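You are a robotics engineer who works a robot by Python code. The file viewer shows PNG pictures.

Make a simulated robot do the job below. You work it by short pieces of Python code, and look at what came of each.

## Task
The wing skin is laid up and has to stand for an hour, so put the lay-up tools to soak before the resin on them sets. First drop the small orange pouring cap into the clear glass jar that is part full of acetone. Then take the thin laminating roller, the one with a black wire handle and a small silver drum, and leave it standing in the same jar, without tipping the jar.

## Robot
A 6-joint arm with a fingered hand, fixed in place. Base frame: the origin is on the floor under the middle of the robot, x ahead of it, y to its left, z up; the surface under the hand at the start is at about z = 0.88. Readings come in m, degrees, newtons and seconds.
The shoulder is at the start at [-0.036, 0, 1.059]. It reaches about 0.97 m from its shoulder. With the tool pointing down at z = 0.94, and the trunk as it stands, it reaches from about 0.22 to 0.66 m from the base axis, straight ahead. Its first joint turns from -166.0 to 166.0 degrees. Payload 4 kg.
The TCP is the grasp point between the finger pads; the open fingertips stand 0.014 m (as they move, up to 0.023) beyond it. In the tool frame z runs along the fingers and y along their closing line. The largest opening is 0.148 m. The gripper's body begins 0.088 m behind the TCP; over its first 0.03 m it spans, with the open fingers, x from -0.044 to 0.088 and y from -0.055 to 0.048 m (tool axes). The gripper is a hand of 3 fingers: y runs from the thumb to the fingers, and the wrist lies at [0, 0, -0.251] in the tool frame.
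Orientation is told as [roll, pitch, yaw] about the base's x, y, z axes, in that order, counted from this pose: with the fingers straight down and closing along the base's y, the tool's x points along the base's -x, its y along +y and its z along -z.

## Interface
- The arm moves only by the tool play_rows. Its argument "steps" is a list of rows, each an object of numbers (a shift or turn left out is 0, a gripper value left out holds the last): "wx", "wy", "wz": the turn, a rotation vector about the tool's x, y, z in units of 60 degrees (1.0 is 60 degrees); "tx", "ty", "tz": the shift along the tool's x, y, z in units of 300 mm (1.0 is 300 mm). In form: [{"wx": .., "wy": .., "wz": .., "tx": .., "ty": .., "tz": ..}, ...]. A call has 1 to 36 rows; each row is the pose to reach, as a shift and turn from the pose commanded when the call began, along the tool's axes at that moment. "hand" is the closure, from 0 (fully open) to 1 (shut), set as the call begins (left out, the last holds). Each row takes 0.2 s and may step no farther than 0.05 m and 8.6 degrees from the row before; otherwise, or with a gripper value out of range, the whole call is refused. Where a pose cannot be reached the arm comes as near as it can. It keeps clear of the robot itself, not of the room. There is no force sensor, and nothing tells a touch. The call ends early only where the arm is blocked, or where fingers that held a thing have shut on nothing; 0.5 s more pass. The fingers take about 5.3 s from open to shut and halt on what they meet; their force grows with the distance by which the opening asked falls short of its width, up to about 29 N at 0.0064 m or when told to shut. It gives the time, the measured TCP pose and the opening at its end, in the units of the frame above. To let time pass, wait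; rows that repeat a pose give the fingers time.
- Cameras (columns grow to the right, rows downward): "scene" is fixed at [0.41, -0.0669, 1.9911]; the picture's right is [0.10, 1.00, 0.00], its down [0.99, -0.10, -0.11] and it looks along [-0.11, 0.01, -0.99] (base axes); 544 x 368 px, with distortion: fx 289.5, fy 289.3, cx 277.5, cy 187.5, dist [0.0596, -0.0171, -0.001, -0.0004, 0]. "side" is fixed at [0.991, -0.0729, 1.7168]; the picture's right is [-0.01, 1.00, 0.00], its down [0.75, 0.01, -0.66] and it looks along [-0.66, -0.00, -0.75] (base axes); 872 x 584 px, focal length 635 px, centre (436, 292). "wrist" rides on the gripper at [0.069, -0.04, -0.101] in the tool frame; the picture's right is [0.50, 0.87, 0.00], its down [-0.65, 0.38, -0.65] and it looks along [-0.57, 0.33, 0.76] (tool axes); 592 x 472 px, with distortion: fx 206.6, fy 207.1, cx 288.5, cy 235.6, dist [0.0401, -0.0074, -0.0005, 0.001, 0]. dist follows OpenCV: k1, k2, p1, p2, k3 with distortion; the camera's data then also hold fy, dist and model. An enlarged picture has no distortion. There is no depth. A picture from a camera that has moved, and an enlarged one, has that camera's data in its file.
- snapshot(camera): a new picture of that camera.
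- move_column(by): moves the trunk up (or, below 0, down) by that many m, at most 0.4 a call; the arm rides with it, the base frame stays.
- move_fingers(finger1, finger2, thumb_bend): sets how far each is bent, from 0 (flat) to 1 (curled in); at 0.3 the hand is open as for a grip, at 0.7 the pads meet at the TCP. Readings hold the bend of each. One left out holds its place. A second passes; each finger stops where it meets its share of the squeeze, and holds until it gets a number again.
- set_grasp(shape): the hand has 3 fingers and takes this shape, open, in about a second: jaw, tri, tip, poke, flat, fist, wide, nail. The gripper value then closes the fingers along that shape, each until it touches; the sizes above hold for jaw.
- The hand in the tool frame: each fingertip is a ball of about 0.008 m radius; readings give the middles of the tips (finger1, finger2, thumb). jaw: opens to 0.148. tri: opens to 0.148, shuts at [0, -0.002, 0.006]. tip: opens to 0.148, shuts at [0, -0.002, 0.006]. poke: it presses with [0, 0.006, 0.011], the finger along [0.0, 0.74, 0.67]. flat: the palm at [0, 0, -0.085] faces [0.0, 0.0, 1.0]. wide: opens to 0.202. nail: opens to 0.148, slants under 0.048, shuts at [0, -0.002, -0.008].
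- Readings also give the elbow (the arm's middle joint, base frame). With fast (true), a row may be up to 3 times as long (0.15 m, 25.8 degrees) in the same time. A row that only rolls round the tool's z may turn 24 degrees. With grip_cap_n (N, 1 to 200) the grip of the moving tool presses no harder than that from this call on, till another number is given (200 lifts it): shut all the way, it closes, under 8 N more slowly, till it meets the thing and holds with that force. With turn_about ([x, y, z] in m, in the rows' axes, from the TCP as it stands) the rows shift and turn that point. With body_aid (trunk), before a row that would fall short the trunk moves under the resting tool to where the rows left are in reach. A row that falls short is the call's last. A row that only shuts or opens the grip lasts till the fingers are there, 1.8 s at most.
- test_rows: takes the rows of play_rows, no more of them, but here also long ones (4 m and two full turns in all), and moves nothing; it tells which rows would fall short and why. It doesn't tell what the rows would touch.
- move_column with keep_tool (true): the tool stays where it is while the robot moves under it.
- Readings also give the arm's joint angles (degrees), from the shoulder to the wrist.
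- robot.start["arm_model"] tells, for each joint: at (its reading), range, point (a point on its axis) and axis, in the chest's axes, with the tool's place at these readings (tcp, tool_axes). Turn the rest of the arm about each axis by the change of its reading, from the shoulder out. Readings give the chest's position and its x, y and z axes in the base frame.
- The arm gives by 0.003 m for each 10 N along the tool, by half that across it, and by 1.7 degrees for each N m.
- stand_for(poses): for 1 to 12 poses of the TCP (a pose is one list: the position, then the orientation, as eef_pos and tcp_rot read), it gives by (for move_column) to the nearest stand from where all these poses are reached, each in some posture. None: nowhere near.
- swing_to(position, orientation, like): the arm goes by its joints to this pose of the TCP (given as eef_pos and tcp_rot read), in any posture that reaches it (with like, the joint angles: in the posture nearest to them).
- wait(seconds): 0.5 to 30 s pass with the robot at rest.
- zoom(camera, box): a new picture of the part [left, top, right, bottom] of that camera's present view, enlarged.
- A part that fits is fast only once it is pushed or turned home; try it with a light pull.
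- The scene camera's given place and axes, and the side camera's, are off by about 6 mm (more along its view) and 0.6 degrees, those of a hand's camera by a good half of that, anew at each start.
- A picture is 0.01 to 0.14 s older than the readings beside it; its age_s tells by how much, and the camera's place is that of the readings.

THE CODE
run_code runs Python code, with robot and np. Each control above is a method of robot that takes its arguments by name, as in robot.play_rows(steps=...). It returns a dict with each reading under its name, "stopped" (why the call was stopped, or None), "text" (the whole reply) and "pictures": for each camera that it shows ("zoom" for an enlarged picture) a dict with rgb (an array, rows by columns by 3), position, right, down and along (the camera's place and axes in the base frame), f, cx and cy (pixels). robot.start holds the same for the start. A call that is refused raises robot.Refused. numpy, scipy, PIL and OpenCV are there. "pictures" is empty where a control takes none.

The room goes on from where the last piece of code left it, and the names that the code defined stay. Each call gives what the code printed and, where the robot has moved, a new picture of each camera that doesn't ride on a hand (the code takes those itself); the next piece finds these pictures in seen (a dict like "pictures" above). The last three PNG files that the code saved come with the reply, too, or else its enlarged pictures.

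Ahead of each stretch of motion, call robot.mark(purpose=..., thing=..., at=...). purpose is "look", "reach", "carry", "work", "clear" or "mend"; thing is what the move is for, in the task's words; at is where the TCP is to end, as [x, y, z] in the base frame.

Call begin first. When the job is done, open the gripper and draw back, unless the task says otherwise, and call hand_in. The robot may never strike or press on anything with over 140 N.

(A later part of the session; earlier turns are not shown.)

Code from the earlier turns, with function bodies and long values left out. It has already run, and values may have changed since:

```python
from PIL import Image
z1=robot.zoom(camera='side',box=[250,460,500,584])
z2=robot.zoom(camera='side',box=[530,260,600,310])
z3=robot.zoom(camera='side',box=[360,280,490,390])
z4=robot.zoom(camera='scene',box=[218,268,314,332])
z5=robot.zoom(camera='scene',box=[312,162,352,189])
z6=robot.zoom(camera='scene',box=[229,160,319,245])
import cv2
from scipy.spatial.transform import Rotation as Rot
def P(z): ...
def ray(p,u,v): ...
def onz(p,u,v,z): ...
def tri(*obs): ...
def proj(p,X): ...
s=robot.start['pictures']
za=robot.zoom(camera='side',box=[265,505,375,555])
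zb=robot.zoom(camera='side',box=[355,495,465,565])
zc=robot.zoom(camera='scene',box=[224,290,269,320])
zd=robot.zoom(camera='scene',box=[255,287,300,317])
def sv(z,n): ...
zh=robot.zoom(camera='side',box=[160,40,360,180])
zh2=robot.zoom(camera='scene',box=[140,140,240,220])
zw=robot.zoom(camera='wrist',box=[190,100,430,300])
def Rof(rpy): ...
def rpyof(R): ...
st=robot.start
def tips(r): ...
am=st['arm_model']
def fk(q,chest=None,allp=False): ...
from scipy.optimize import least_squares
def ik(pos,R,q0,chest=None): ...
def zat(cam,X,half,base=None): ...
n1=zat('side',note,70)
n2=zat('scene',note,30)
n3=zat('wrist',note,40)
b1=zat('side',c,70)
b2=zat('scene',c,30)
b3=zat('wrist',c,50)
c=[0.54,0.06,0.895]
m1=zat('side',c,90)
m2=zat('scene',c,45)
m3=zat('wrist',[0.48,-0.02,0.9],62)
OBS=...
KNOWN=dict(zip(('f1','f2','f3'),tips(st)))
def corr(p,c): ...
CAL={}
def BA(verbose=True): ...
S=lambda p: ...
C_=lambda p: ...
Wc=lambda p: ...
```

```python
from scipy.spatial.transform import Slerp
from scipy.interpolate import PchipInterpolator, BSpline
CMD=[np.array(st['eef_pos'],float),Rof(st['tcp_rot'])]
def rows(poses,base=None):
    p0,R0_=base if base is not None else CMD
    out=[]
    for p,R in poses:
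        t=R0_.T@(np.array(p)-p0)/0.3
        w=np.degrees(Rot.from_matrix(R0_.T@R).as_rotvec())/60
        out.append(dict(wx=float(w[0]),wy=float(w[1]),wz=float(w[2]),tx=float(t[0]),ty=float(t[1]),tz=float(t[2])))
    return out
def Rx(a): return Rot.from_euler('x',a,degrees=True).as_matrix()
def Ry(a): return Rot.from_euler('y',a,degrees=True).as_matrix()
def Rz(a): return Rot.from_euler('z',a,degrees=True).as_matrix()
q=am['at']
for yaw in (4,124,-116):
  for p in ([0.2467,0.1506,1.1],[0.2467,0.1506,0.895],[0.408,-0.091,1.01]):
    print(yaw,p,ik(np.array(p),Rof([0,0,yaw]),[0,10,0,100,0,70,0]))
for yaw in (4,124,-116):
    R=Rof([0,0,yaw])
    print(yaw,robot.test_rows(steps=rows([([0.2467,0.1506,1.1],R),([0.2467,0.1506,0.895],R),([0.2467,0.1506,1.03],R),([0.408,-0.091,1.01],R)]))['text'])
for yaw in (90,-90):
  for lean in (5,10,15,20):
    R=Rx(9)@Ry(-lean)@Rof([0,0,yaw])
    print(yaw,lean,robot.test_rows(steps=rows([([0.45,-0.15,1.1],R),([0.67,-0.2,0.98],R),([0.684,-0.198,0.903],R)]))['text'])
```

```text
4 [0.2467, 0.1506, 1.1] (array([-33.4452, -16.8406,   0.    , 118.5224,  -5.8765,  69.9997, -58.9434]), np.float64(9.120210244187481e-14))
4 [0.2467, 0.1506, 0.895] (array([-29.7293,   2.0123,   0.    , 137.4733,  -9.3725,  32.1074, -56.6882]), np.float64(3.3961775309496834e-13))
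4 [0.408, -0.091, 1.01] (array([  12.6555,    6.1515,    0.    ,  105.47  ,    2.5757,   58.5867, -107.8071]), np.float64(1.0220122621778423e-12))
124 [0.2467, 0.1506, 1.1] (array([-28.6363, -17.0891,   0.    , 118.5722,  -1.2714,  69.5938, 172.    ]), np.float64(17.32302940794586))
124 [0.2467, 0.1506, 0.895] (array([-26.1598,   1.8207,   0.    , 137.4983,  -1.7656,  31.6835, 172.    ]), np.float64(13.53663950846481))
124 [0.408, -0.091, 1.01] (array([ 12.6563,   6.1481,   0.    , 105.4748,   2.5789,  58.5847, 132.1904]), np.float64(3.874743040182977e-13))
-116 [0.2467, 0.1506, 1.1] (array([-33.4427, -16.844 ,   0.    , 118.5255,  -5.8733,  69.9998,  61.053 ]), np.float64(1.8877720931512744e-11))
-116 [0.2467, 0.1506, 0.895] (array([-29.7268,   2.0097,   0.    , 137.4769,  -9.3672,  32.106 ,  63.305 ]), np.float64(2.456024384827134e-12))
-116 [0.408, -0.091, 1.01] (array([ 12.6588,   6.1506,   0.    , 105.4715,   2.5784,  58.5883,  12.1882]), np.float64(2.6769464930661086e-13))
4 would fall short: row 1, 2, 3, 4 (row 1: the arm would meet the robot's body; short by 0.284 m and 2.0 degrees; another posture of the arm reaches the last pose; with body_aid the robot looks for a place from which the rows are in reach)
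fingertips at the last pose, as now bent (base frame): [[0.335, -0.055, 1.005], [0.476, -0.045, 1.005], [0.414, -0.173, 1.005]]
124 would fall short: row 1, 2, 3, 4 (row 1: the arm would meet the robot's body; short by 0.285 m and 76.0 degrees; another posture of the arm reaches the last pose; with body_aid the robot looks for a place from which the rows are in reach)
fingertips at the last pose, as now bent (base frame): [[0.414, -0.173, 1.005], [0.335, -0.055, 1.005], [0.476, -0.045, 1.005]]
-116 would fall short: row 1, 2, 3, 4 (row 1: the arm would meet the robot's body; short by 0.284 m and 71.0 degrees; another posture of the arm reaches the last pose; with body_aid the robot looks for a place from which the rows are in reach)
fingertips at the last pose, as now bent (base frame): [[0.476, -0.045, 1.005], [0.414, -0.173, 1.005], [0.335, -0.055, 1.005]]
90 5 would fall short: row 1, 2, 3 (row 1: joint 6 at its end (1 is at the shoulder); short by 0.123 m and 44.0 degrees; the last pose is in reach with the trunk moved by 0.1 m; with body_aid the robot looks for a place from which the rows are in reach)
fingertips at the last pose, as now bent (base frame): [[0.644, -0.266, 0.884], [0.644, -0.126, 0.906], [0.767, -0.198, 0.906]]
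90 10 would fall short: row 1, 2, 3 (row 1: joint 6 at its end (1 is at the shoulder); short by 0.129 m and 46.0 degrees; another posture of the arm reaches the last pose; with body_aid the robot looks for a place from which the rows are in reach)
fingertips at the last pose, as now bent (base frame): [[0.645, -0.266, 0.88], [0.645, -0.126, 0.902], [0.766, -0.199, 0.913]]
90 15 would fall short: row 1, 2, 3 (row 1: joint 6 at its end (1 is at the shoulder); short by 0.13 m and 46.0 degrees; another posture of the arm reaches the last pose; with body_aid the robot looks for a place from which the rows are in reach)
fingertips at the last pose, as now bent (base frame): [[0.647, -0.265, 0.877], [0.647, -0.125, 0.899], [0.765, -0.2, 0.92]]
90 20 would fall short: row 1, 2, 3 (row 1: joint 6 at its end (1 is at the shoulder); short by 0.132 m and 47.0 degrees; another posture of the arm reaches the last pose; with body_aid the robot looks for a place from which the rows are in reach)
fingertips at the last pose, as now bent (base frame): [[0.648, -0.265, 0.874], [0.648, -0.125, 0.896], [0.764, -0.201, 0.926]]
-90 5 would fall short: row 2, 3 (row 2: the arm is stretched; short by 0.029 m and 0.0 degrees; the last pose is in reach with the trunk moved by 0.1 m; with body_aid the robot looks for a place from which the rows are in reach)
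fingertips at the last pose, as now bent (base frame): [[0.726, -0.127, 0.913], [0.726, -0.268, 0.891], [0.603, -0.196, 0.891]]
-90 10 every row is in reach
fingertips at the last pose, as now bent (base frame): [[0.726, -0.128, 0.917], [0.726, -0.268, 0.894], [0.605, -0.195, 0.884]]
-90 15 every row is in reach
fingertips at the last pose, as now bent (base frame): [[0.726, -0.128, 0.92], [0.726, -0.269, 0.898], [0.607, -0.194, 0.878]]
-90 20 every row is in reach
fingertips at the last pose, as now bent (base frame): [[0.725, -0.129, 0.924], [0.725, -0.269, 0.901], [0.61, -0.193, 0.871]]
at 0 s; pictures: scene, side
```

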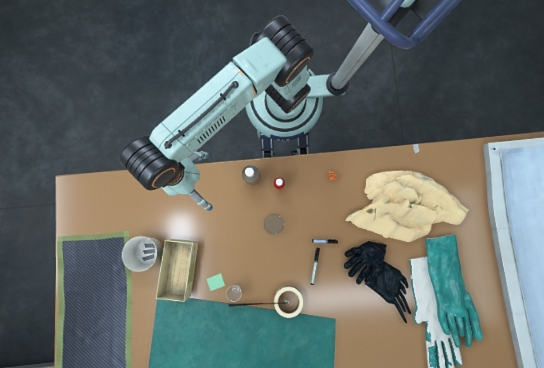

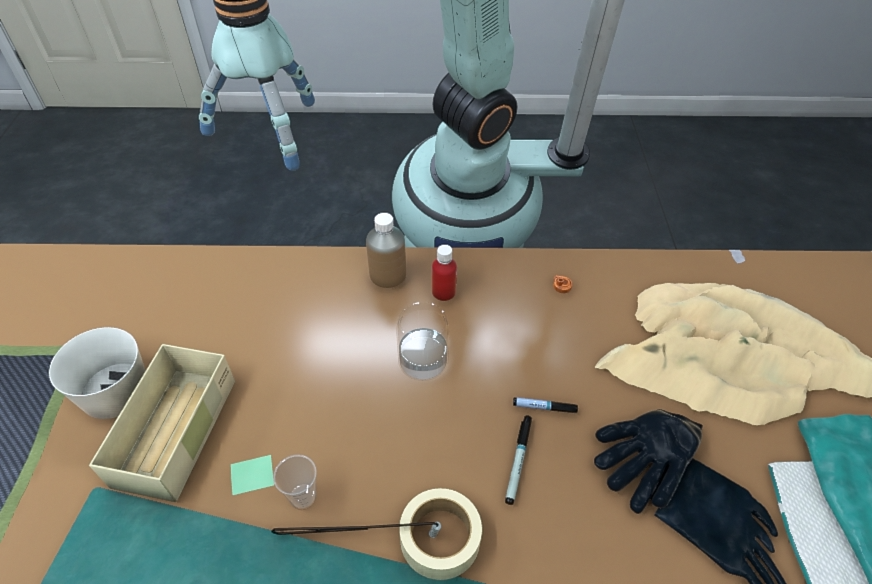

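```python
def bez(ctrl,n,ease=True):
    ctrl=np.array(ctrl,float)
    from math import comb
    def B(t):
        k=len(ctrl)-1
        return sum(comb(k,i)*t**i*(1-t)**(k-i)*ctrl[i] for i in range(k+1))
    ts=np.linspace(0,1,400);pts=np.array([B(t) for t in ts])
    L=np.r_[0,np.cumsum(np.linalg.norm(np.diff(pts,axis=0),axis=1))]
    u=np.arange(1,n+1)/n
    if ease: u=u*u*(3-2*u)
    return [B(np.interp(x*L[-1],L,ts)) for x in u],u
def path(ctrl,R1,n,R0_=None,ur=(0,1)):
    R0_=CMD[1] if R0_ is None else R0_
    pts,u=bez(ctrl,n)
    sl=Slerp([0,1],Rot.from_matrix([R0_,R1]))
    return [(p,sl(np.clip((x-ur[0])/(ur[1]-ur[0]),0,1)).as_matrix()) for p,x in zip(pts,u)]
for yaw in (4,-116):
  for xm in (0.33,0.40,0.46):
    ps=path([CMD[0],[xm,-0.15,1.18],[xm,0.12,1.10],[0.2467,0.1506,0.98]],Rof([0,0,yaw]),22)
    ps.append((np.array([0.2467,0.1506,0.894]),ps[-1][1]))
    print(yaw,xm,robot.test_rows(steps=rows(ps))['text'].split('\n')[0])
```

```text
4 0.33 every row is in reach
4 0.4 every row is in reach
4 0.46 every row is in reach
-116 0.33 every row is in reach
-116 0.4 every row is in reach
-116 0.46 every row is in reach
at 0 s; pictures: scene, side
```

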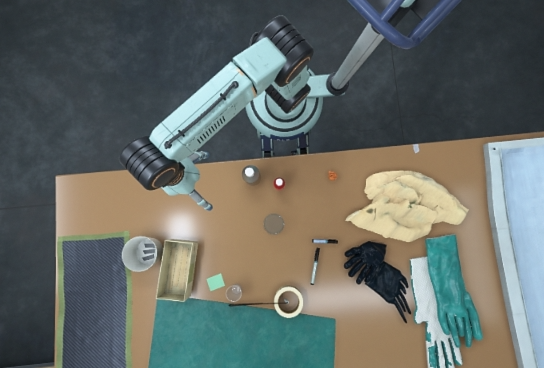

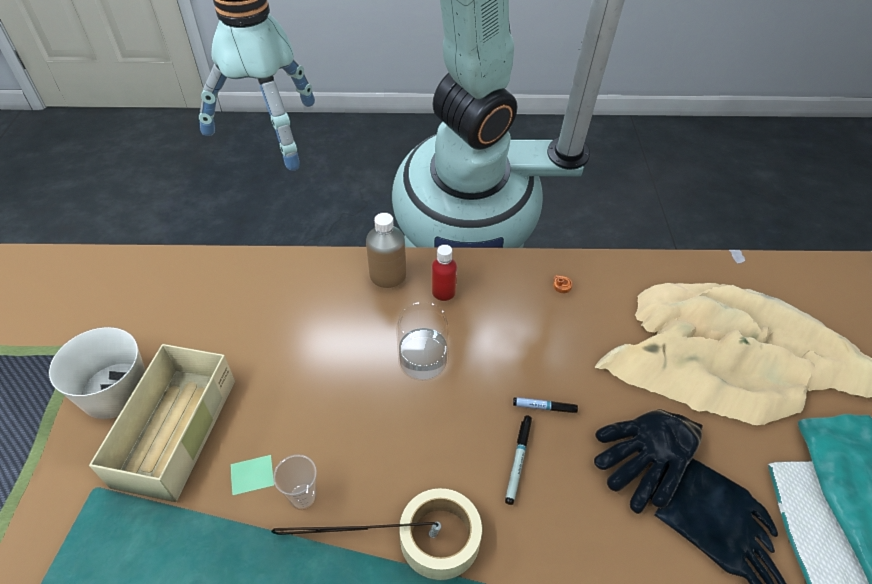

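```python
def play(poses,**kw):
    r=robot.play_rows(steps=rows(poses),**kw)
    print('stopped:',r['stopped']);print(r['text'])
    if r['stopped'] is None: CMD[0],CMD[1]=np.array(poses[-1][0],float),poses[-1][1]
    print('cmd',CMD[0],rpyof(CMD[1]))
    return r
ps=path([CMD[0],[0.40,-0.12,1.19],[0.30,0.15,1.12],[0.2467,0.1506,1.05],[0.2467,0.1506,0.935]],Rof([0,0,4]),22)
print(np.array([p for p,_ in ps]))
t=robot.test_rows(steps=rows(ps))['text'];print(t)
if t.startswith('every'):
    robot.mark(purpose='reach',thing='small orange pouring cap',at=[0.2467,0.1506,0.895])
    r1=play(ps,hand=0.62)
    w1=P(robot.snapshot(camera='wrist'));sv(w1,'n0.png')
    w1z=zat('wrist',[0.2467,0.1506,0.89],60,w1);sv(w1z,'n1.png')
    s1z=zat('side',[0.2467,0.1506,0.95],85);sv(s1z,'n2.png')
```

```text
[[ 0.2783 -0.2896  1.2254]
 [ 0.284  -0.281   1.2236]
 [ 0.2924 -0.2669  1.2205]
 [ 0.3021 -0.2475  1.2163]
 [ 0.3119 -0.2231  1.2107]
 [ 0.3206 -0.1942  1.2037]
 [ 0.3272 -0.1615  1.1953]
 [ 0.3311 -0.1259  1.1855]
 [ 0.3319 -0.0883  1.1743]
 [ 0.3295 -0.0499  1.1615]
 [ 0.3241 -0.0116  1.147 ]
 [ 0.3158  0.0253  1.1307]
 [ 0.3052  0.0598  1.1122]
 [ 0.2928  0.0904  1.0912]
 [ 0.2796  0.1156  1.0672]
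 [ 0.2673  0.1336  1.0407]
 [ 0.2576  0.1441  1.0133]
 [ 0.2514  0.1487  0.9875]
 [ 0.2482  0.1502  0.9657]
 [ 0.247   0.1506  0.9491]
 [ 0.2467  0.1506  0.9386]
 [ 0.2467  0.1506  0.935 ]]
every row is in reach
fingertips at the last pose, as now bent (base frame): [[0.173, 0.187, 0.93], [0.315, 0.197, 0.93], [0.253, 0.069, 0.93]]
stopped: None
time_s: 4.9
eef_pos: [0.2471, 0.1504, 0.9357]
tcp_rot: [0.3, 0.0, 4.0]
gripper_width: 0.0573
shape: jaw
bend: [0.55, 0.55, 0.55]
fingertips: [[0.0312, 0.018, 0.0057], [-0.0306, 0.0178, 0.0058], [0.0003, -0.0362, 0.0053]]
joint angles: [-30.1, -3.8, 0.0, 135.3, -7.5, 39.9, -58.5]
elbow: [0.0392, 0.0056, 1.4287]
joints allow a turn about the tool's z of: [230.0, -110.0]
trunk travel left (down, up): [-0.211, 0.106]
chest position: [-0.0668, -0.0005, 1.0645]
chest axes: [[0.9846, 0.0, -0.1747], [0.0, 1.0, 0.0], [0.1747, 0.0, 0.9846]]
cmd [0.2467 0.1506 0.935 ] [0. 0. 4.]
at 5 s; pictures: scene, side, n0.png, n1.png, n2.png
```

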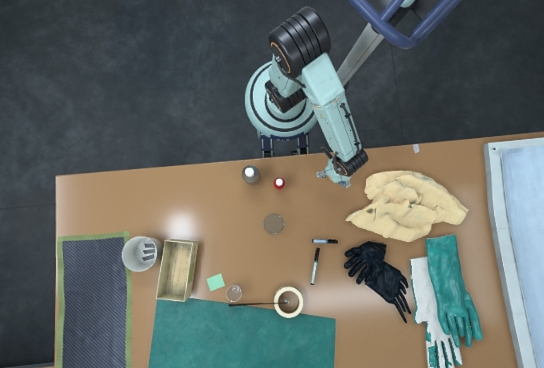

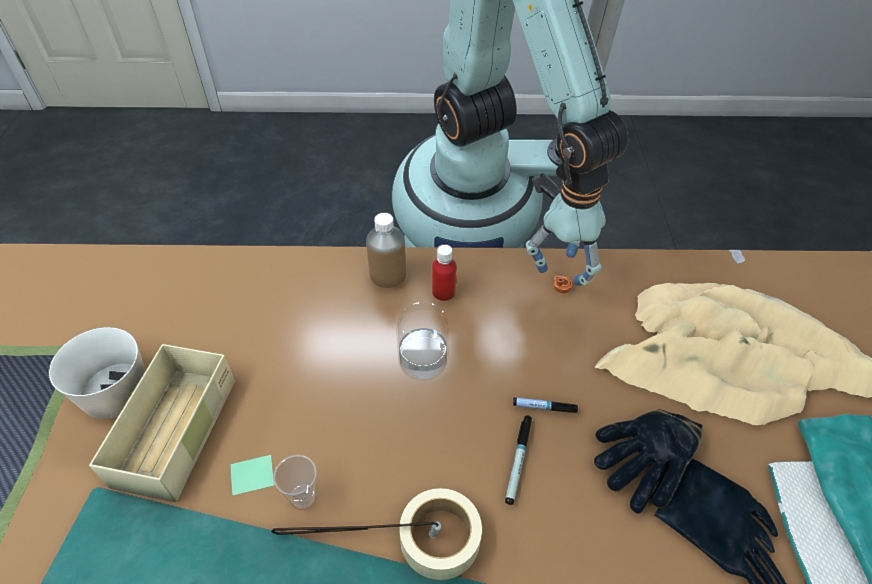

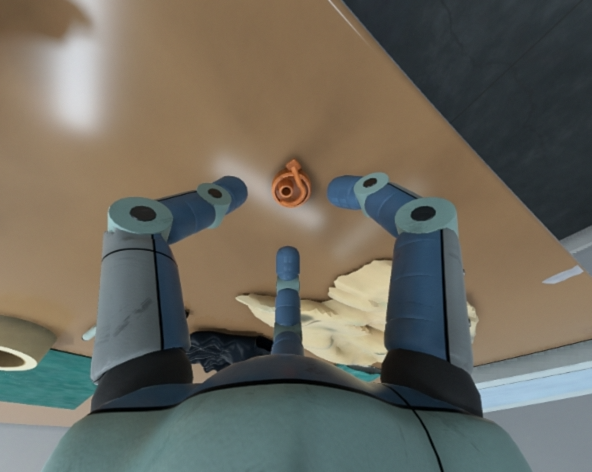

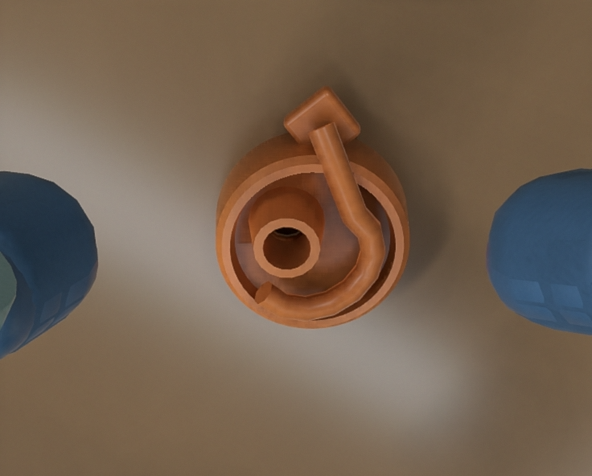

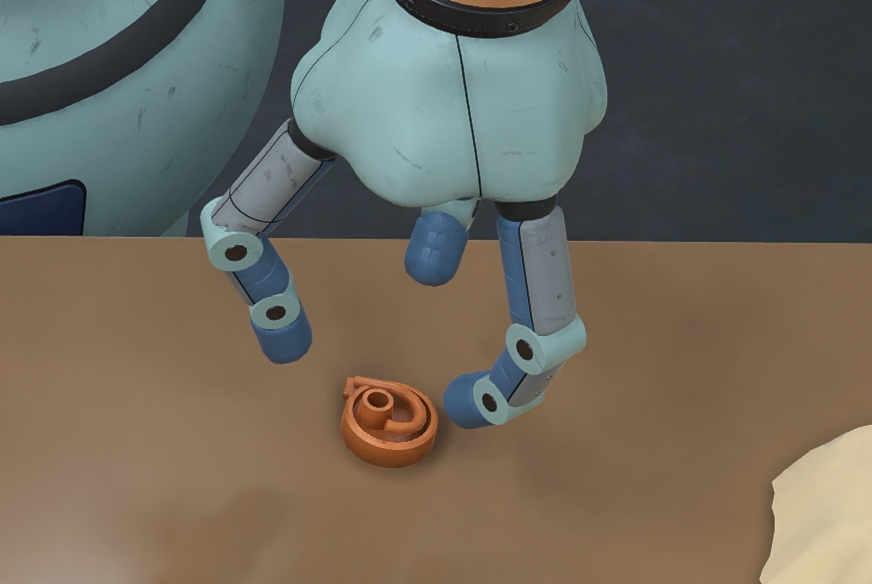

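```python
OBS['spout'].append(('wrist',w1z,286.5,248,2))
OBS['strap']=[('side',P(z2),405,294,2),('scene',P(z5),280,221,2.5),('wrist',w1z,263,293,2)]
T=tips(r1)
for n,X,uv in zip(('g1','g2','g3'),T,((431,260),(470,402),(286,338))):
    KNOWN[n]=X;OBS[n]=[('side',s1z,*uv,3)];print(proj(S(s1z),X),uv)
PT=BA()
print('rim',tri((S(z2),415,270),(C_(z5),285,190),(Wc(w1z),313,241)))
for z in (0.887,0.889,0.891): print(onz(Wc(w1z),313,241,z),onz(Wc(w1z),217,241,z),onz(Wc(w1z),410,241,z))
def totool(r,X): return Rof(r['tcp_rot']).T@(np.array(X)-r['eef_pos'])
for n,a,b in (('PIP',(235,253),(142,213)),('DIP',(276,313),(215,193))):
    X,e=tri((S(s1z),*a),(Wc(w1),*b));print(n,totool(r1,X),e[0])
for n,a,b in (('PIP',(220,241),(118,212)),('DIP',(207.5,329),(130,157))):
    X,e=tri((S(zh),*a),(Wc(s['wrist']),*b));print('open',n,totool(st,X),e[0])
# ray/plane on the thumb's side faces
def onplane(p,u,v,r,xoff):
    o,d=ray(p,u,v);R=Rof(r['tcp_rot']);o=R.T@(o-r['eef_pos']);d=R.T@d
    return o+d*(xoff-o[0])/d[0]
for n,a,b in (('PIP',(235,253),(142,213)),('DIP',(276,313),(215,193))):
    print(n,onplane(S(s1z),*a,r1,-0.0095),onplane(Wc(w1),*b,r1,0.0095))
for n,a,b in (('PIP',(220,241),(118,212)),('DIP',(207.5,329),(130,157))):
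    print('open',n,onplane(S(zh),*a,st,-0.0095),onplane(Wc(s['wrist']),*b,st,0.0095))
def circ(c,r,n=60):
    a=np.linspace(0,2*np.pi,n);return np.array(c)+r*np.c_[np.cos(a),np.sin(a),0*a]
def over(p,sets,name):
    im=P(p)['rgb'].copy()
    for i,X in enumerate(sets):
        for u,v in proj(p,np.atleast_2d(X)): cv2.circle(im,(int(round(u)),int(round(v))),1,[(0,255,0),(0,255,255),(255,0,255),(255,255,0)][i%4],-1)
    Image.fromarray(im).save(name)
cc=tri((S(z2),415,270),(C_(z5),285,190),(Wc(w1z),313,241))[0]
sets=[circ(cc,0.0160),circ([cc[0],cc[1],0.880],0.0162)]
over(S(z2),sets,'n0.png');over(Wc(w1z),sets,'n1.png')
```

```text
[444.7294 264.6899] (431, 260)
[483.4079 400.3588] (470, 402)
[302.1948 338.1058] (286, 338)
side [-0.0002 -0.0003 -0.0013] [-0.1204  0.5226 -0.1954]
scene [-0.0044 -0.0041 -0.0069] [ 0.3952 -0.2337 -0.2968]
wrist [ 0.0007  0.0004 -0.0014] [-0.0765 -0.0226  0.285 ]
n_a [ 0.5884 -0.3567  0.8798] [0.0012 0.0009 0.0017]
n_b [ 0.5736 -0.303   0.8795] [0.0012 0.0008 0.0016]
n_c [ 0.6186 -0.2908  0.8795] [0.0012 0.0009 0.0017]
n_d [ 0.6334 -0.3446  0.8796] [0.0012 0.0009 0.0017]
grey [ 0.2237 -0.1548  1.015 ] [0.0011 0.0005 0.0012]
red [ 0.2641 -0.0551  0.9854] [0.0011 0.0005 0.0013]
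mk [0.4862 0.049  0.886 ] [0.0011 0.0008 0.0018]
mk2 [0.4989 0.1449 0.8875] [0.0013 0.001  0.0023]
spout [0.2463 0.1495 0.8962] [0.0011 0.0006 0.0013]
cup [ 0.6349 -0.2484  0.9482] [0.0011 0.0009 0.0017]
drumtop [ 0.6884 -0.0658  0.9192] [0.001  0.001  0.0019]
strap [0.2564 0.1516 0.8939] [0.0011 0.0006 0.0013]
rms 0.4363515259837832 1.3745774638233001
rim (array([0.2468, 0.1552, 0.8882]), [array([ 0.0001,  0.    , -0.0001]), array([-0.0002, -0.0003, -0.    ]), array([0.0001, 0.0003, 0.0001])])
[0.2472 0.1552 0.887 ] [0.2559 0.1421 0.887 ] [0.2383 0.1685 0.887 ]
[0.2463 0.1546 0.889 ] [0.2549 0.1416 0.889 ] [0.2375 0.1677 0.889 ]
[0.2454 0.1539 0.891 ] [0.2539 0.1412 0.891 ] [0.2368 0.1669 0.891 ]
PIP [ 0.0008 -0.0619 -0.0361] [-0.0006 -0.0024  0.0001]
DIP [ 0.0021 -0.0433 -0.0048] [-0.0002 -0.0015 -0.0001]
open PIP [ 0.0016 -0.0694 -0.0408] [-0.      0.0006 -0.0003]
open DIP [ 0.003  -0.082  -0.0085] [-0.0001  0.0007 -0.0003]
PIP [-0.0095 -0.0623 -0.0457] [ 0.0095 -0.0613 -0.044 ]
DIP [-0.0095 -0.0454 -0.0169] [ 0.0095 -0.0442 -0.015 ]
open PIP [-0.0095 -0.0655 -0.0481] [ 0.0095 -0.0652 -0.0477]
open DIP [-0.0095 -0.0774 -0.0172] [ 0.0095 -0.077  -0.0175]
at 5 s; pictures: n0.png, n1.png
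```

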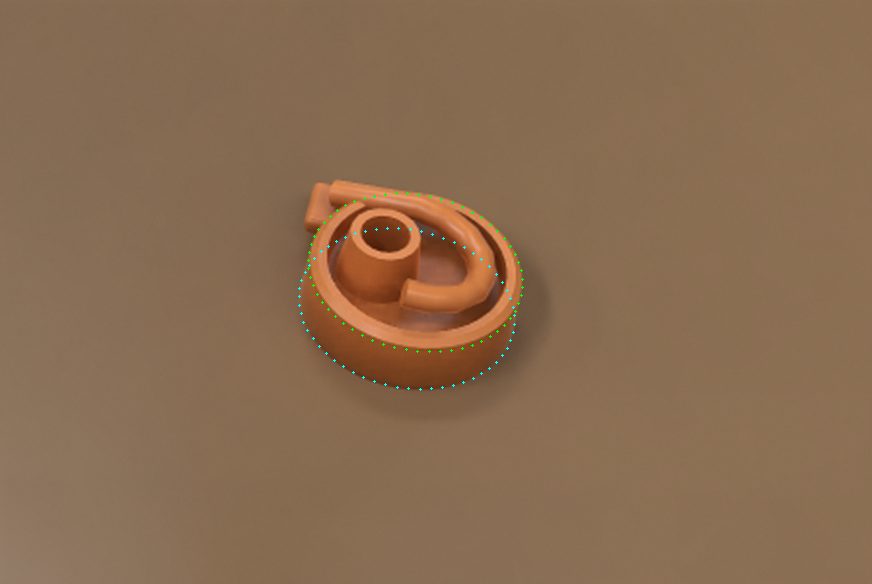

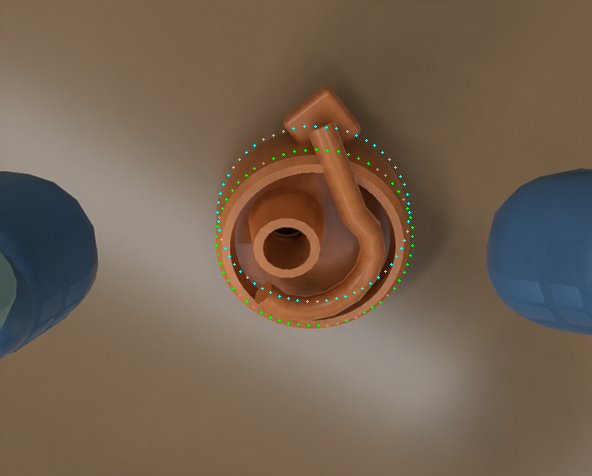

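```python
g=[0.2466,0.1553,0.8930]
robot.mark(purpose='reach',thing='small orange pouring cap',at=g)
ps=path([CMD[0],[g[0],g[1],0.92],g],Rof([0,0,4]),6)
r2=play(ps,hand=0.70)
print(tips(r2))
r3=play([ps[-1]],hand=1.0,grip_cap_n=10)
print(tips(r3))
w2=P(robot.snapshot(camera='wrist'))
w2z=zat('wrist',[0.2467,0.155,0.89],60,w2);sv(w2z,'n1.png')
s2z=zat('side',[0.2467,0.155,0.91],60);sv(s2z,'n2.png')
```

```text
stopped: None
time_s: 6.6
eef_pos: [0.2474, 0.1565, 0.8958]
tcp_rot: [0.3, -0.1, 4.1]
gripper_width: 0.0449
shape: jaw
bend: [0.58, 0.59, 0.58]
fingertips: [[0.0255, 0.015, 0.0062], [-0.0249, 0.0155, 0.0062], [-0.0003, -0.0298, 0.0058]]
joint angles: [-30.3, 2.1, 0.0, 137.3, -9.1, 31.9, -56.4]
elbow: [0.074, 0.0252, 1.416]
joints allow a turn about the tool's z of: [230.0, -110.0]
trunk travel left (down, up): [-0.211, 0.106]
chest position: [-0.0669, -0.0006, 1.0645]
chest axes: [[0.9846, 0.0, -0.1746], [0.0, 1.0, 0.0001], [0.1746, -0.0001, 0.9846]]
cmd [0.2466 0.1553 0.893 ] [0. 0. 4.]
[[0.2209 0.1697 0.8896]
 [0.2711 0.1738 0.8897]
 [0.2498 0.1268 0.8898]]
stopped: None
time_s: 8.0
eef_pos: [0.2473, 0.1565, 0.8955]
tcp_rot: [0.3, 0.0, 4.1]
gripper_width: 0.0299
shape: jaw
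bend: [0.63, 0.63, 0.62]
fingertips: [[0.0181, 0.0098, 0.005], [-0.0181, 0.0113, 0.0043], [-0.0003, -0.0223, 0.0052]]
joint angles: [-30.3, 2.2, 0.0, 137.3, -9.1, 31.9, -56.4]
elbow: [0.074, 0.0252, 1.416]
joints allow a turn about the tool's z of: [230.0, -110.0]
trunk travel left (down, up): [-0.211, 0.106]
chest position: [-0.0668, -0.0004, 1.0644]
chest axes: [[0.9846, 0.0, -0.1748], [0.0, 1.0, -0.0001], [0.1748, 0.0001, 0.9846]]
cmd [0.2466 0.1553 0.893 ] [0. 0. 4.]
[[0.2285 0.165  0.8906]
 [0.2645 0.1691 0.8913]
 [0.2492 0.1343 0.8902]]
at 8 s; pictures: scene, side, n1.png, n2.png
```

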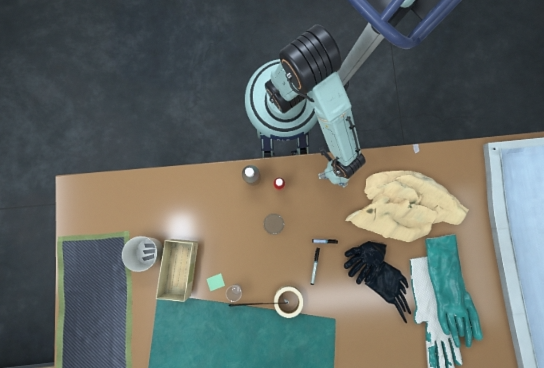

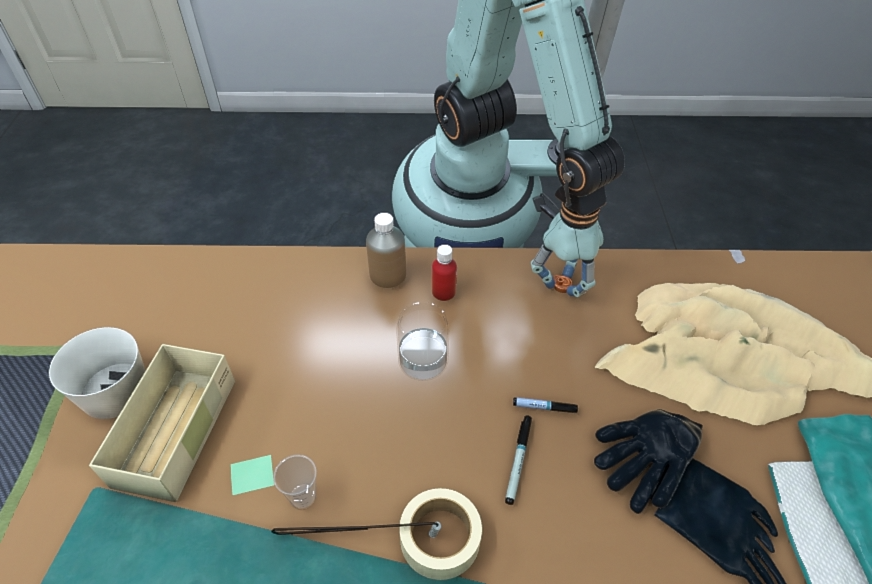

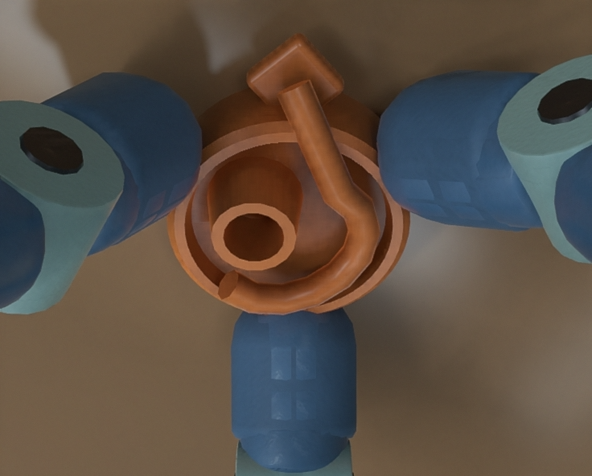

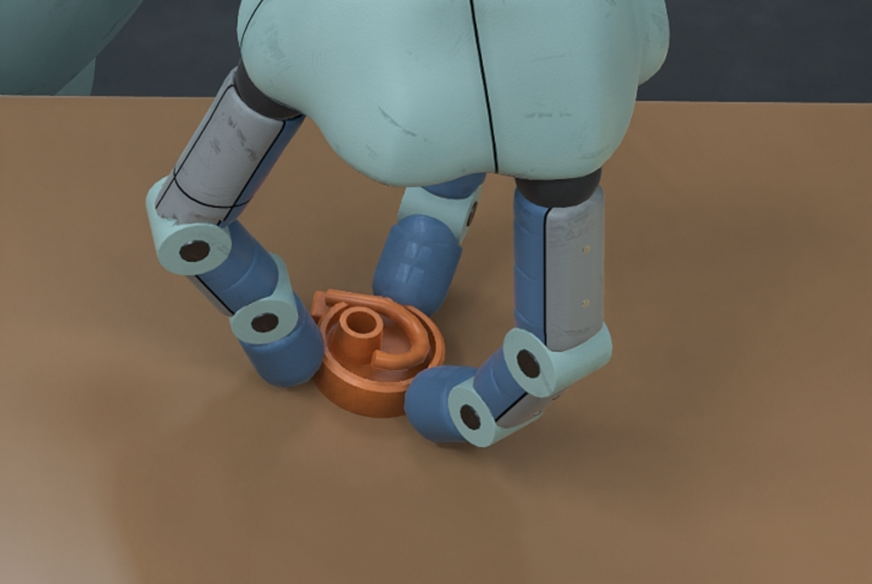

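```python
print('PIP',onplane(S(s2z),194,251,r3,-0.0095));print('DIP',onplane(S(s2z),264,323,r3,-0.0095),onplane(Wc(w2z),52,150,r3,0.0095))
jt=tri((S(z3),424,214),(C_(z6),271,279),(Wc(m3),305,200));print('jar top',jt)
print('liq',tri((S(z3),426,359),(C_(z6),271,279),(Wc(m3),283,116)))
J=jt[0]
sets=[circ(J,0.0355),circ(J,0.0325),circ([J[0],J[1],0.881],0.036),circ([J[0],J[1],0.917],0.0375)]
over(S(z3),sets,'n0.png');over(C_(z6),sets[:2],'n1.png');over(Wc(m3),sets,'n2.png')
print('roller end',tri((S(z1),76,401),(C_(z4),60,216),(Wc(n3),343,415))[0])
print('upper wire end',tri((S(za),85,286),(C_(zc),68,195))[0])
print('lower wire end',tri((S(za),113,320),(C_(zc),84,180))[0])
print('weld end',tri((S(za),817,282),(C_(zc),468,168))[0])
print('bend',tri((S(zb),628,823-584),(C_(zd),378,571-371))[0])
print('drum bot',tri((S(zb),616,908-584),(C_(zd),372,533-371))[0])
print('cup',onz(S(n1),552,290,0.948),onz(S(n1),818,255,0.948),onz(C_(n2),388,285,0.948),onz(C_(n2),531,285,0.948))
```

```text
PIP [-0.0095 -0.055  -0.0418]
DIP [-0.0095 -0.0348 -0.0152] [ 0.0095 -0.0338 -0.0122]
jar top (array([ 0.4092, -0.0883,  0.983 ]), [array([ 0.0007, -0.    , -0.0005]), array([-0.0005, -0.0009,  0.    ]), array([-0.0002,  0.0009,  0.0005])])
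liq (array([ 0.4095, -0.0883,  0.9164]), [array([ 0.0001, -0.0001, -0.0001]), array([-0.0004,  0.0002, -0.    ]), array([ 0.0003, -0.    ,  0.0001])])
roller end [ 0.687  -0.2796  0.8929]
upper wire end [ 0.6867 -0.2739  0.8992]
lower wire end [ 0.6867 -0.2718  0.8842]
weld end [ 0.688  -0.1539  0.9068]
bend [ 0.6891 -0.0695  0.9293]
drum bot [ 0.6882 -0.0707  0.8904]
cup [ 0.6384 -0.2753  0.948 ] [ 0.6303 -0.2217  0.948 ] [ 0.6324 -0.2756  0.948 ] [ 0.6374 -0.221   0.948 ]
at 8 s; pictures: n0.png, n1.png, n2.png
```

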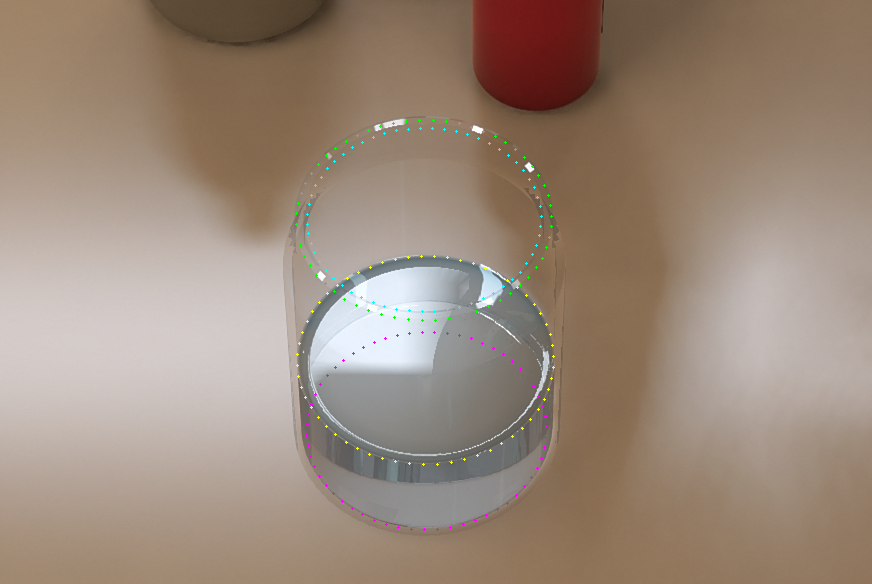

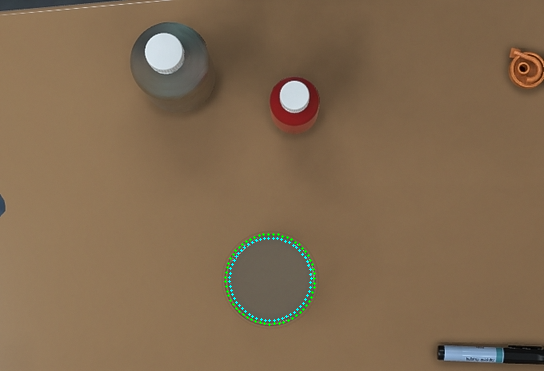

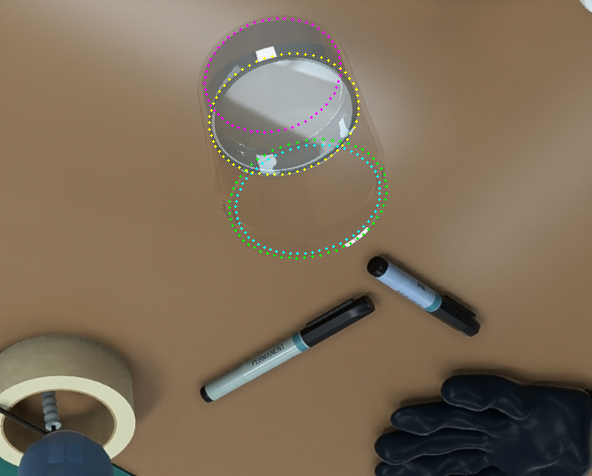

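```python
J=np.array([0.409,-0.0883,0.985])
g=[0.416,-0.0883,1.004]
p0=CMD[0]
lift=[(p0+[0,0,d],CMD[1]) for d in (0.004,0.011,0.020)]
ctrl=[p0+[0,0,0.02],p0+[0,0,0.15],[0.32,0.05,1.06],[0.416,-0.088,1.06],g]
n=17
# speed profile: goes on from the lift, eases out at the jar
v=np.sin(np.linspace(0.38,np.pi-0.08,n));u=np.cumsum(v)/v.sum()
def bez_u(ctrl,u):
    pts,uu=bez(ctrl,1000,ease=False);pts=np.array([ctrl[0]]+pts);uu=np.r_[0,uu]
    return [np.array([np.interp(x,uu,pts[:,k]) for k in range(3)]) for x in u]
ps=lift+[(p,Rof([0,0,4-44*np.clip((x-0.1)/0.85,0,1)])) for p,x in zip(bez_u(ctrl,u),u)]
print(np.array([p for p,_ in ps]))
t=robot.test_rows(steps=rows(ps))['text'];print(t)
if t.startswith('every'):
    robot.mark(purpose='carry',thing='small orange pouring cap',at=g)
    r4=play(ps)
    w3=P(robot.snapshot(camera='wrist'));sv(w3,'n0.png')
    w3z=zat('wrist',J,90,w3);over(Wc(w3z),[circ(J,0.036),circ(J,0.033)],'n1.png')
    s3z=zat('side',J,85);over(S(s3z),[circ(J,0.036)],'n2.png')
```

```text
[[ 0.2466  0.1553  0.897 ]
 [ 0.2466  0.1553  0.904 ]
 [ 0.2466  0.1553  0.913 ]
 [ 0.2469  0.1549  0.9252]
 [ 0.2482  0.153   0.9423]
 [ 0.2518  0.1479  0.963 ]
 [ 0.2589  0.1376  0.9851]
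 [ 0.2703  0.1213  1.0056]
 [ 0.2853  0.0998  1.022 ]
 [ 0.3025  0.075   1.0338]
 [ 0.3209  0.0487  1.0414]
 [ 0.3394  0.0221  1.0454]
 [ 0.3573 -0.0037  1.0464]
 [ 0.3739 -0.0276  1.0446]
 [ 0.3887 -0.0488  1.0403]
 [ 0.4009 -0.0664  1.0336]
 [ 0.4098 -0.0793  1.0245]
 [ 0.4146 -0.0863  1.0143]
 [ 0.4159 -0.0882  1.0066]
 [ 0.416  -0.0883  1.004 ]]
every row is in reach
fingertips at the last pose, as now bent (base frame): [[0.409, -0.069, 1.0], [0.437, -0.091, 1.0], [0.402, -0.105, 1.0]]
stopped: stopped in row 12: the held thing left the tool; the commanded pose is now the measured one
time_s: 10.6
eef_pos: [0.3285, 0.0365, 1.044]
tcp_rot: [0.5, 0.3, -19.6]
gripper_width: 0.017
shape: jaw
bend: [0.7, 0.7, 0.65]
fingertips: [[0.0093, 0.0049, 0.0029], [-0.009, 0.0054, 0.0025], [-0.0004, -0.0142, 0.0046]]
joint angles: [-6.4, -8.5, 0.0, 118.1, -0.7, 60.5, -63.8]
elbow: [0.0138, -0.0002, 1.4342]
joints allow a turn about the tool's z of: [230.0, -100.0]
trunk travel left (down, up): [-0.211, 0.106]
chest position: [-0.0665, -0.0008, 1.0645]
chest axes: [[0.9846, 0.0001, -0.1751], [0.0, 1.0, 0.0003], [0.1751, -0.0003, 0.9846]]
stopped in row 12: the held thing left the tool; the commanded pose is now the measured one
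cmd [0.2466 0.1553 0.893 ] [0. 0. 4.]
at 11 s; pictures: scene, side, n0.png, n1.png, n2.png
```

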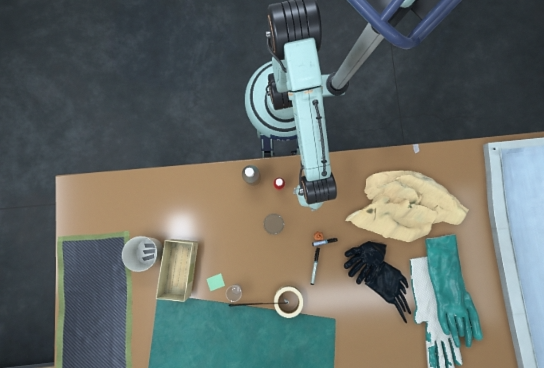

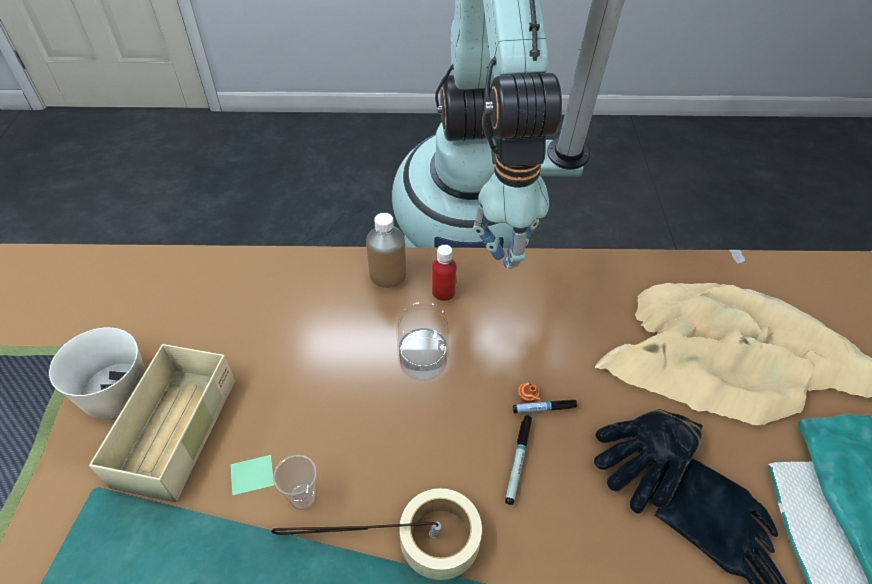

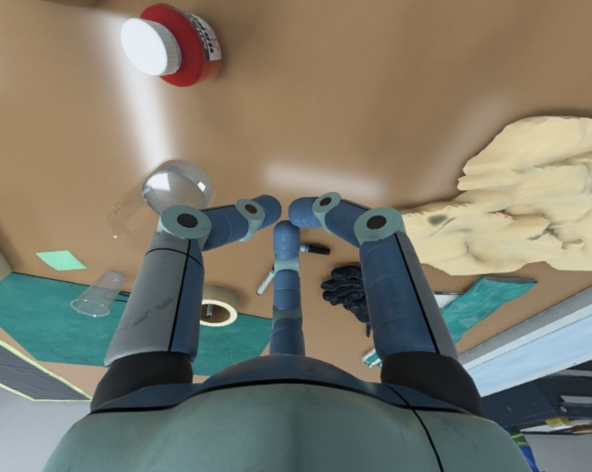

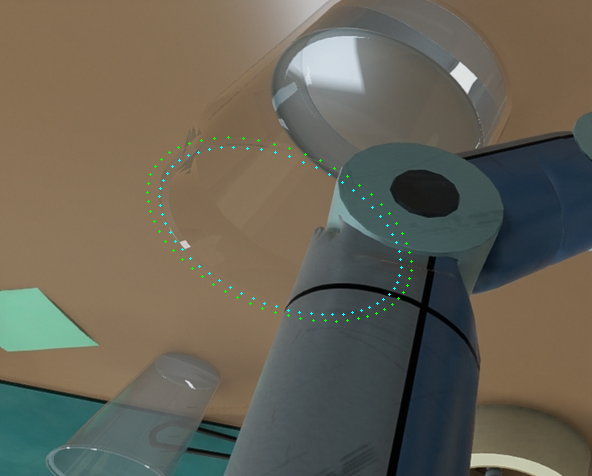

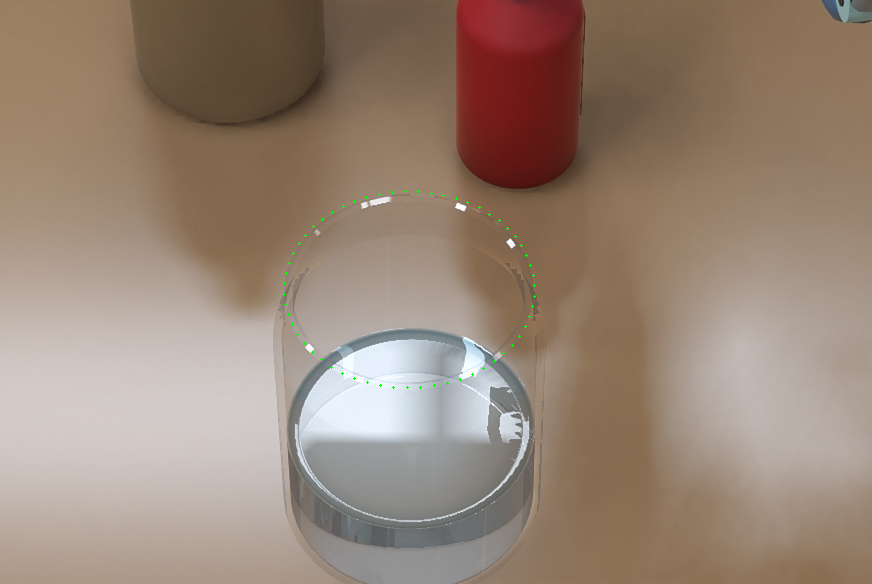

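```python
CMD[0]=np.array(r4['eef_pos']);CMD[1]=Rof(r4['tcp_rot'])
c=[0.47,0.072,0.888]
k1=zat('side',c,50);k2=zat('scene',[0.47,0.09,0.888],24);k3=zat('wrist',c,50,w3)
sv(k1,'n0.png');sv(k2,'n1.png');sv(k3,'n2.png')
```

```text
at 11 s; pictures: n0.png, n1.png, n2.png
```

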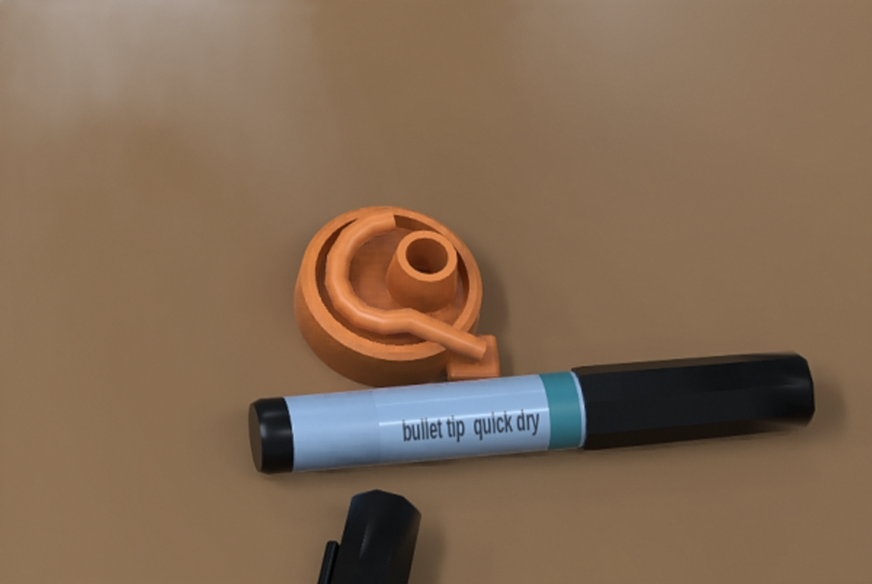

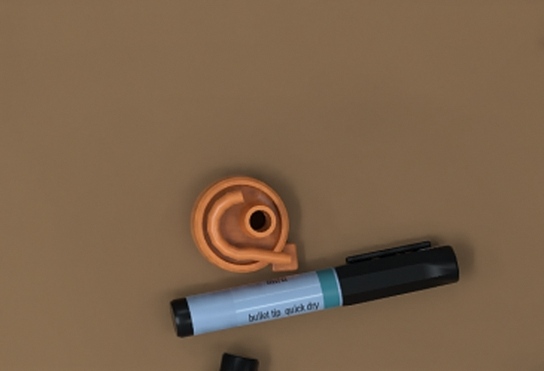

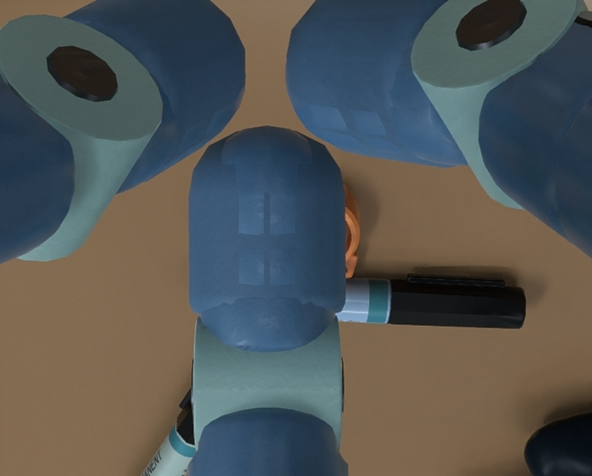

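```python
cc=tri((S(k1),392,283),(C_(k2),241,225));print('rim',cc);cc=cc[0]
print('spout',tri((S(k1),427,256),(C_(k2),259,221))[0])
ma=tri((S(k1),255,436),(C_(k2),174,319))[0];mb=tri((S(k1),810,388),(C_(k2),457,264))[0]
print('marker',ma,mb,np.degrees(np.arctan2((mb-ma)[0],(mb-ma)[1])),np.degrees(np.arctan2(*(PT['mk2']-PT['mk'])[:2])))
tab=np.array([onz(C_(k2),u,v,0.8865) for u,v in ((272,272),(298,269),(296,244),(270,247))]);print(tab)
for X in tab: d=X-cc;print(np.hypot(*d[:2]),np.degrees(np.arctan2(d[1],d[0])))
md=(mb-ma);md[2]=0;md/=np.linalg.norm(md);mn=np.array([md[1],-md[0],0]);print('normal',np.degrees(np.arctan2(mn[1],mn[0])),'dist',(ma-cc)@mn)
print('marker dia',np.linalg.norm(onz(C_(k2),250,283,0.887)-onz(C_(k2),257.5,322,0.887)))
print('clip',onz(C_(k2),346,259,0.883),onz(C_(k2),430,243,0.883))
```

```text
rim (array([0.4705, 0.0738, 0.8897]), [array([-0.    , -0.0003, -0.    ]), array([0.    , 0.0003, 0.    ])])
spout [0.4693 0.0791 0.8967]
marker [0.4995 0.0482 0.8866] [0.4901 0.1445 0.8882] -5.5834545808778 7.511977575076317
[[0.4871 0.0826 0.8865]
 [0.4869 0.0914 0.8865]
 [0.4786 0.0916 0.8865]
 [0.4788 0.0828 0.8865]]
0.01877487112822881 27.85046442080693
0.024042030482553114 46.93365702166843
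0.019581358567427178 65.47715128495513
0.01226081727186908 47.32152461462276
normal 5.5834545808778 dist 0.026369218295416826
marker dia 0.013066427231734139
clip [0.4854 0.1083 0.883 ] [0.4827 0.1371 0.883 ]
at 11 s; pictures: none, as the robot has not moved
```

```python
robot.mark(purpose='mend',thing='small orange pouring cap',at=[0.467,0.075,0.89])
r5=robot.set_grasp(shape='nail');print(r5['text'])
g=[0.466,0.075,0.925]
ps=path([CMD[0],[0.42,0.062,1.05],[g[0],g[1],1.02],g],Rof([0,0,-82]),19,ur=(0,0.9))
t=robot.test_rows(steps=rows(ps))['text'];print(t)
if t.startswith('every'):
    r6=play(ps,hand=0.70,grip_cap_n=10)
    print(tips(r6))
    w4=P(robot.snapshot(camera='wrist'));sv(w4,'n0.png')
    w4z=zat('wrist',cc,90,w4);sv(w4z,'n1.png')
    s4z=zat('side',cc+[0,0,0.04],70);sv(s4z,'n2.png')
```

```text
time_s: 11.8
eef_pos: [0.3283, 0.0367, 1.044]
tcp_rot: [0.4, 0.3, -19.6]
gripper_width: 0.1381
shape: nail
bend: [0.32, 0.32, 0.33]
fingertips: [[0.0674, 0.0395, 0.0068], [-0.0672, 0.0395, 0.0082], [0.0003, -0.0769, 0.0075]]
joint angles: [-6.4, -8.5, 0.0, 118.1, -0.7, 60.5, -63.8]
elbow: [0.0138, -0.0002, 1.4342]
trunk travel left (down, up): [-0.211, 0.106]
chest position: [-0.0668, -0.0005, 1.0644]
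chest axes: [[0.9846, 0.0, -0.1747], [0.0, 1.0, 0.0], [0.1747, 0.0, 0.9846]]
every row is in reach
fingertips at the last pose, as now bent (base frame): [[0.495, 0.149, 0.918], [0.514, 0.014, 0.918], [0.388, 0.065, 0.917]]
stopped: None
time_s: 16.1
eef_pos: [0.4651, 0.0754, 0.9237]
tcp_rot: [-0.3, -0.2, -82.0]
gripper_width: 0.0433
shape: nail
bend: [0.62, 0.62, 0.51]
fingertips: [[0.0263, 0.0146, -0.008], [-0.0257, 0.0158, -0.0081], [0.0004, -0.0301, -0.0072]]
joint angles: [-9.2, 19.6, 0.0, 100.0, -2.3, 50.8, 2.4]
elbow: [0.1795, 0.0276, 1.3663]
joints allow a turn about the tool's z of: [170.0, -170.0]
trunk travel left (down, up): [-0.211, 0.106]
chest position: [-0.0668, -0.0005, 1.0644]
chest axes: [[0.9846, 0.0, -0.1747], [0.0, 1.0, 0.0], [0.1747, 0.0, 0.9846]]
cmd [0.466 0.075 0.925] [  0.   0. -82.]
[[0.4759 0.1035 0.9315]
 [0.4844 0.0522 0.9318]
 [0.4353 0.0716 0.9311]]
at 16 s; pictures: scene, side, n0.png, n1.png, n2.png
```

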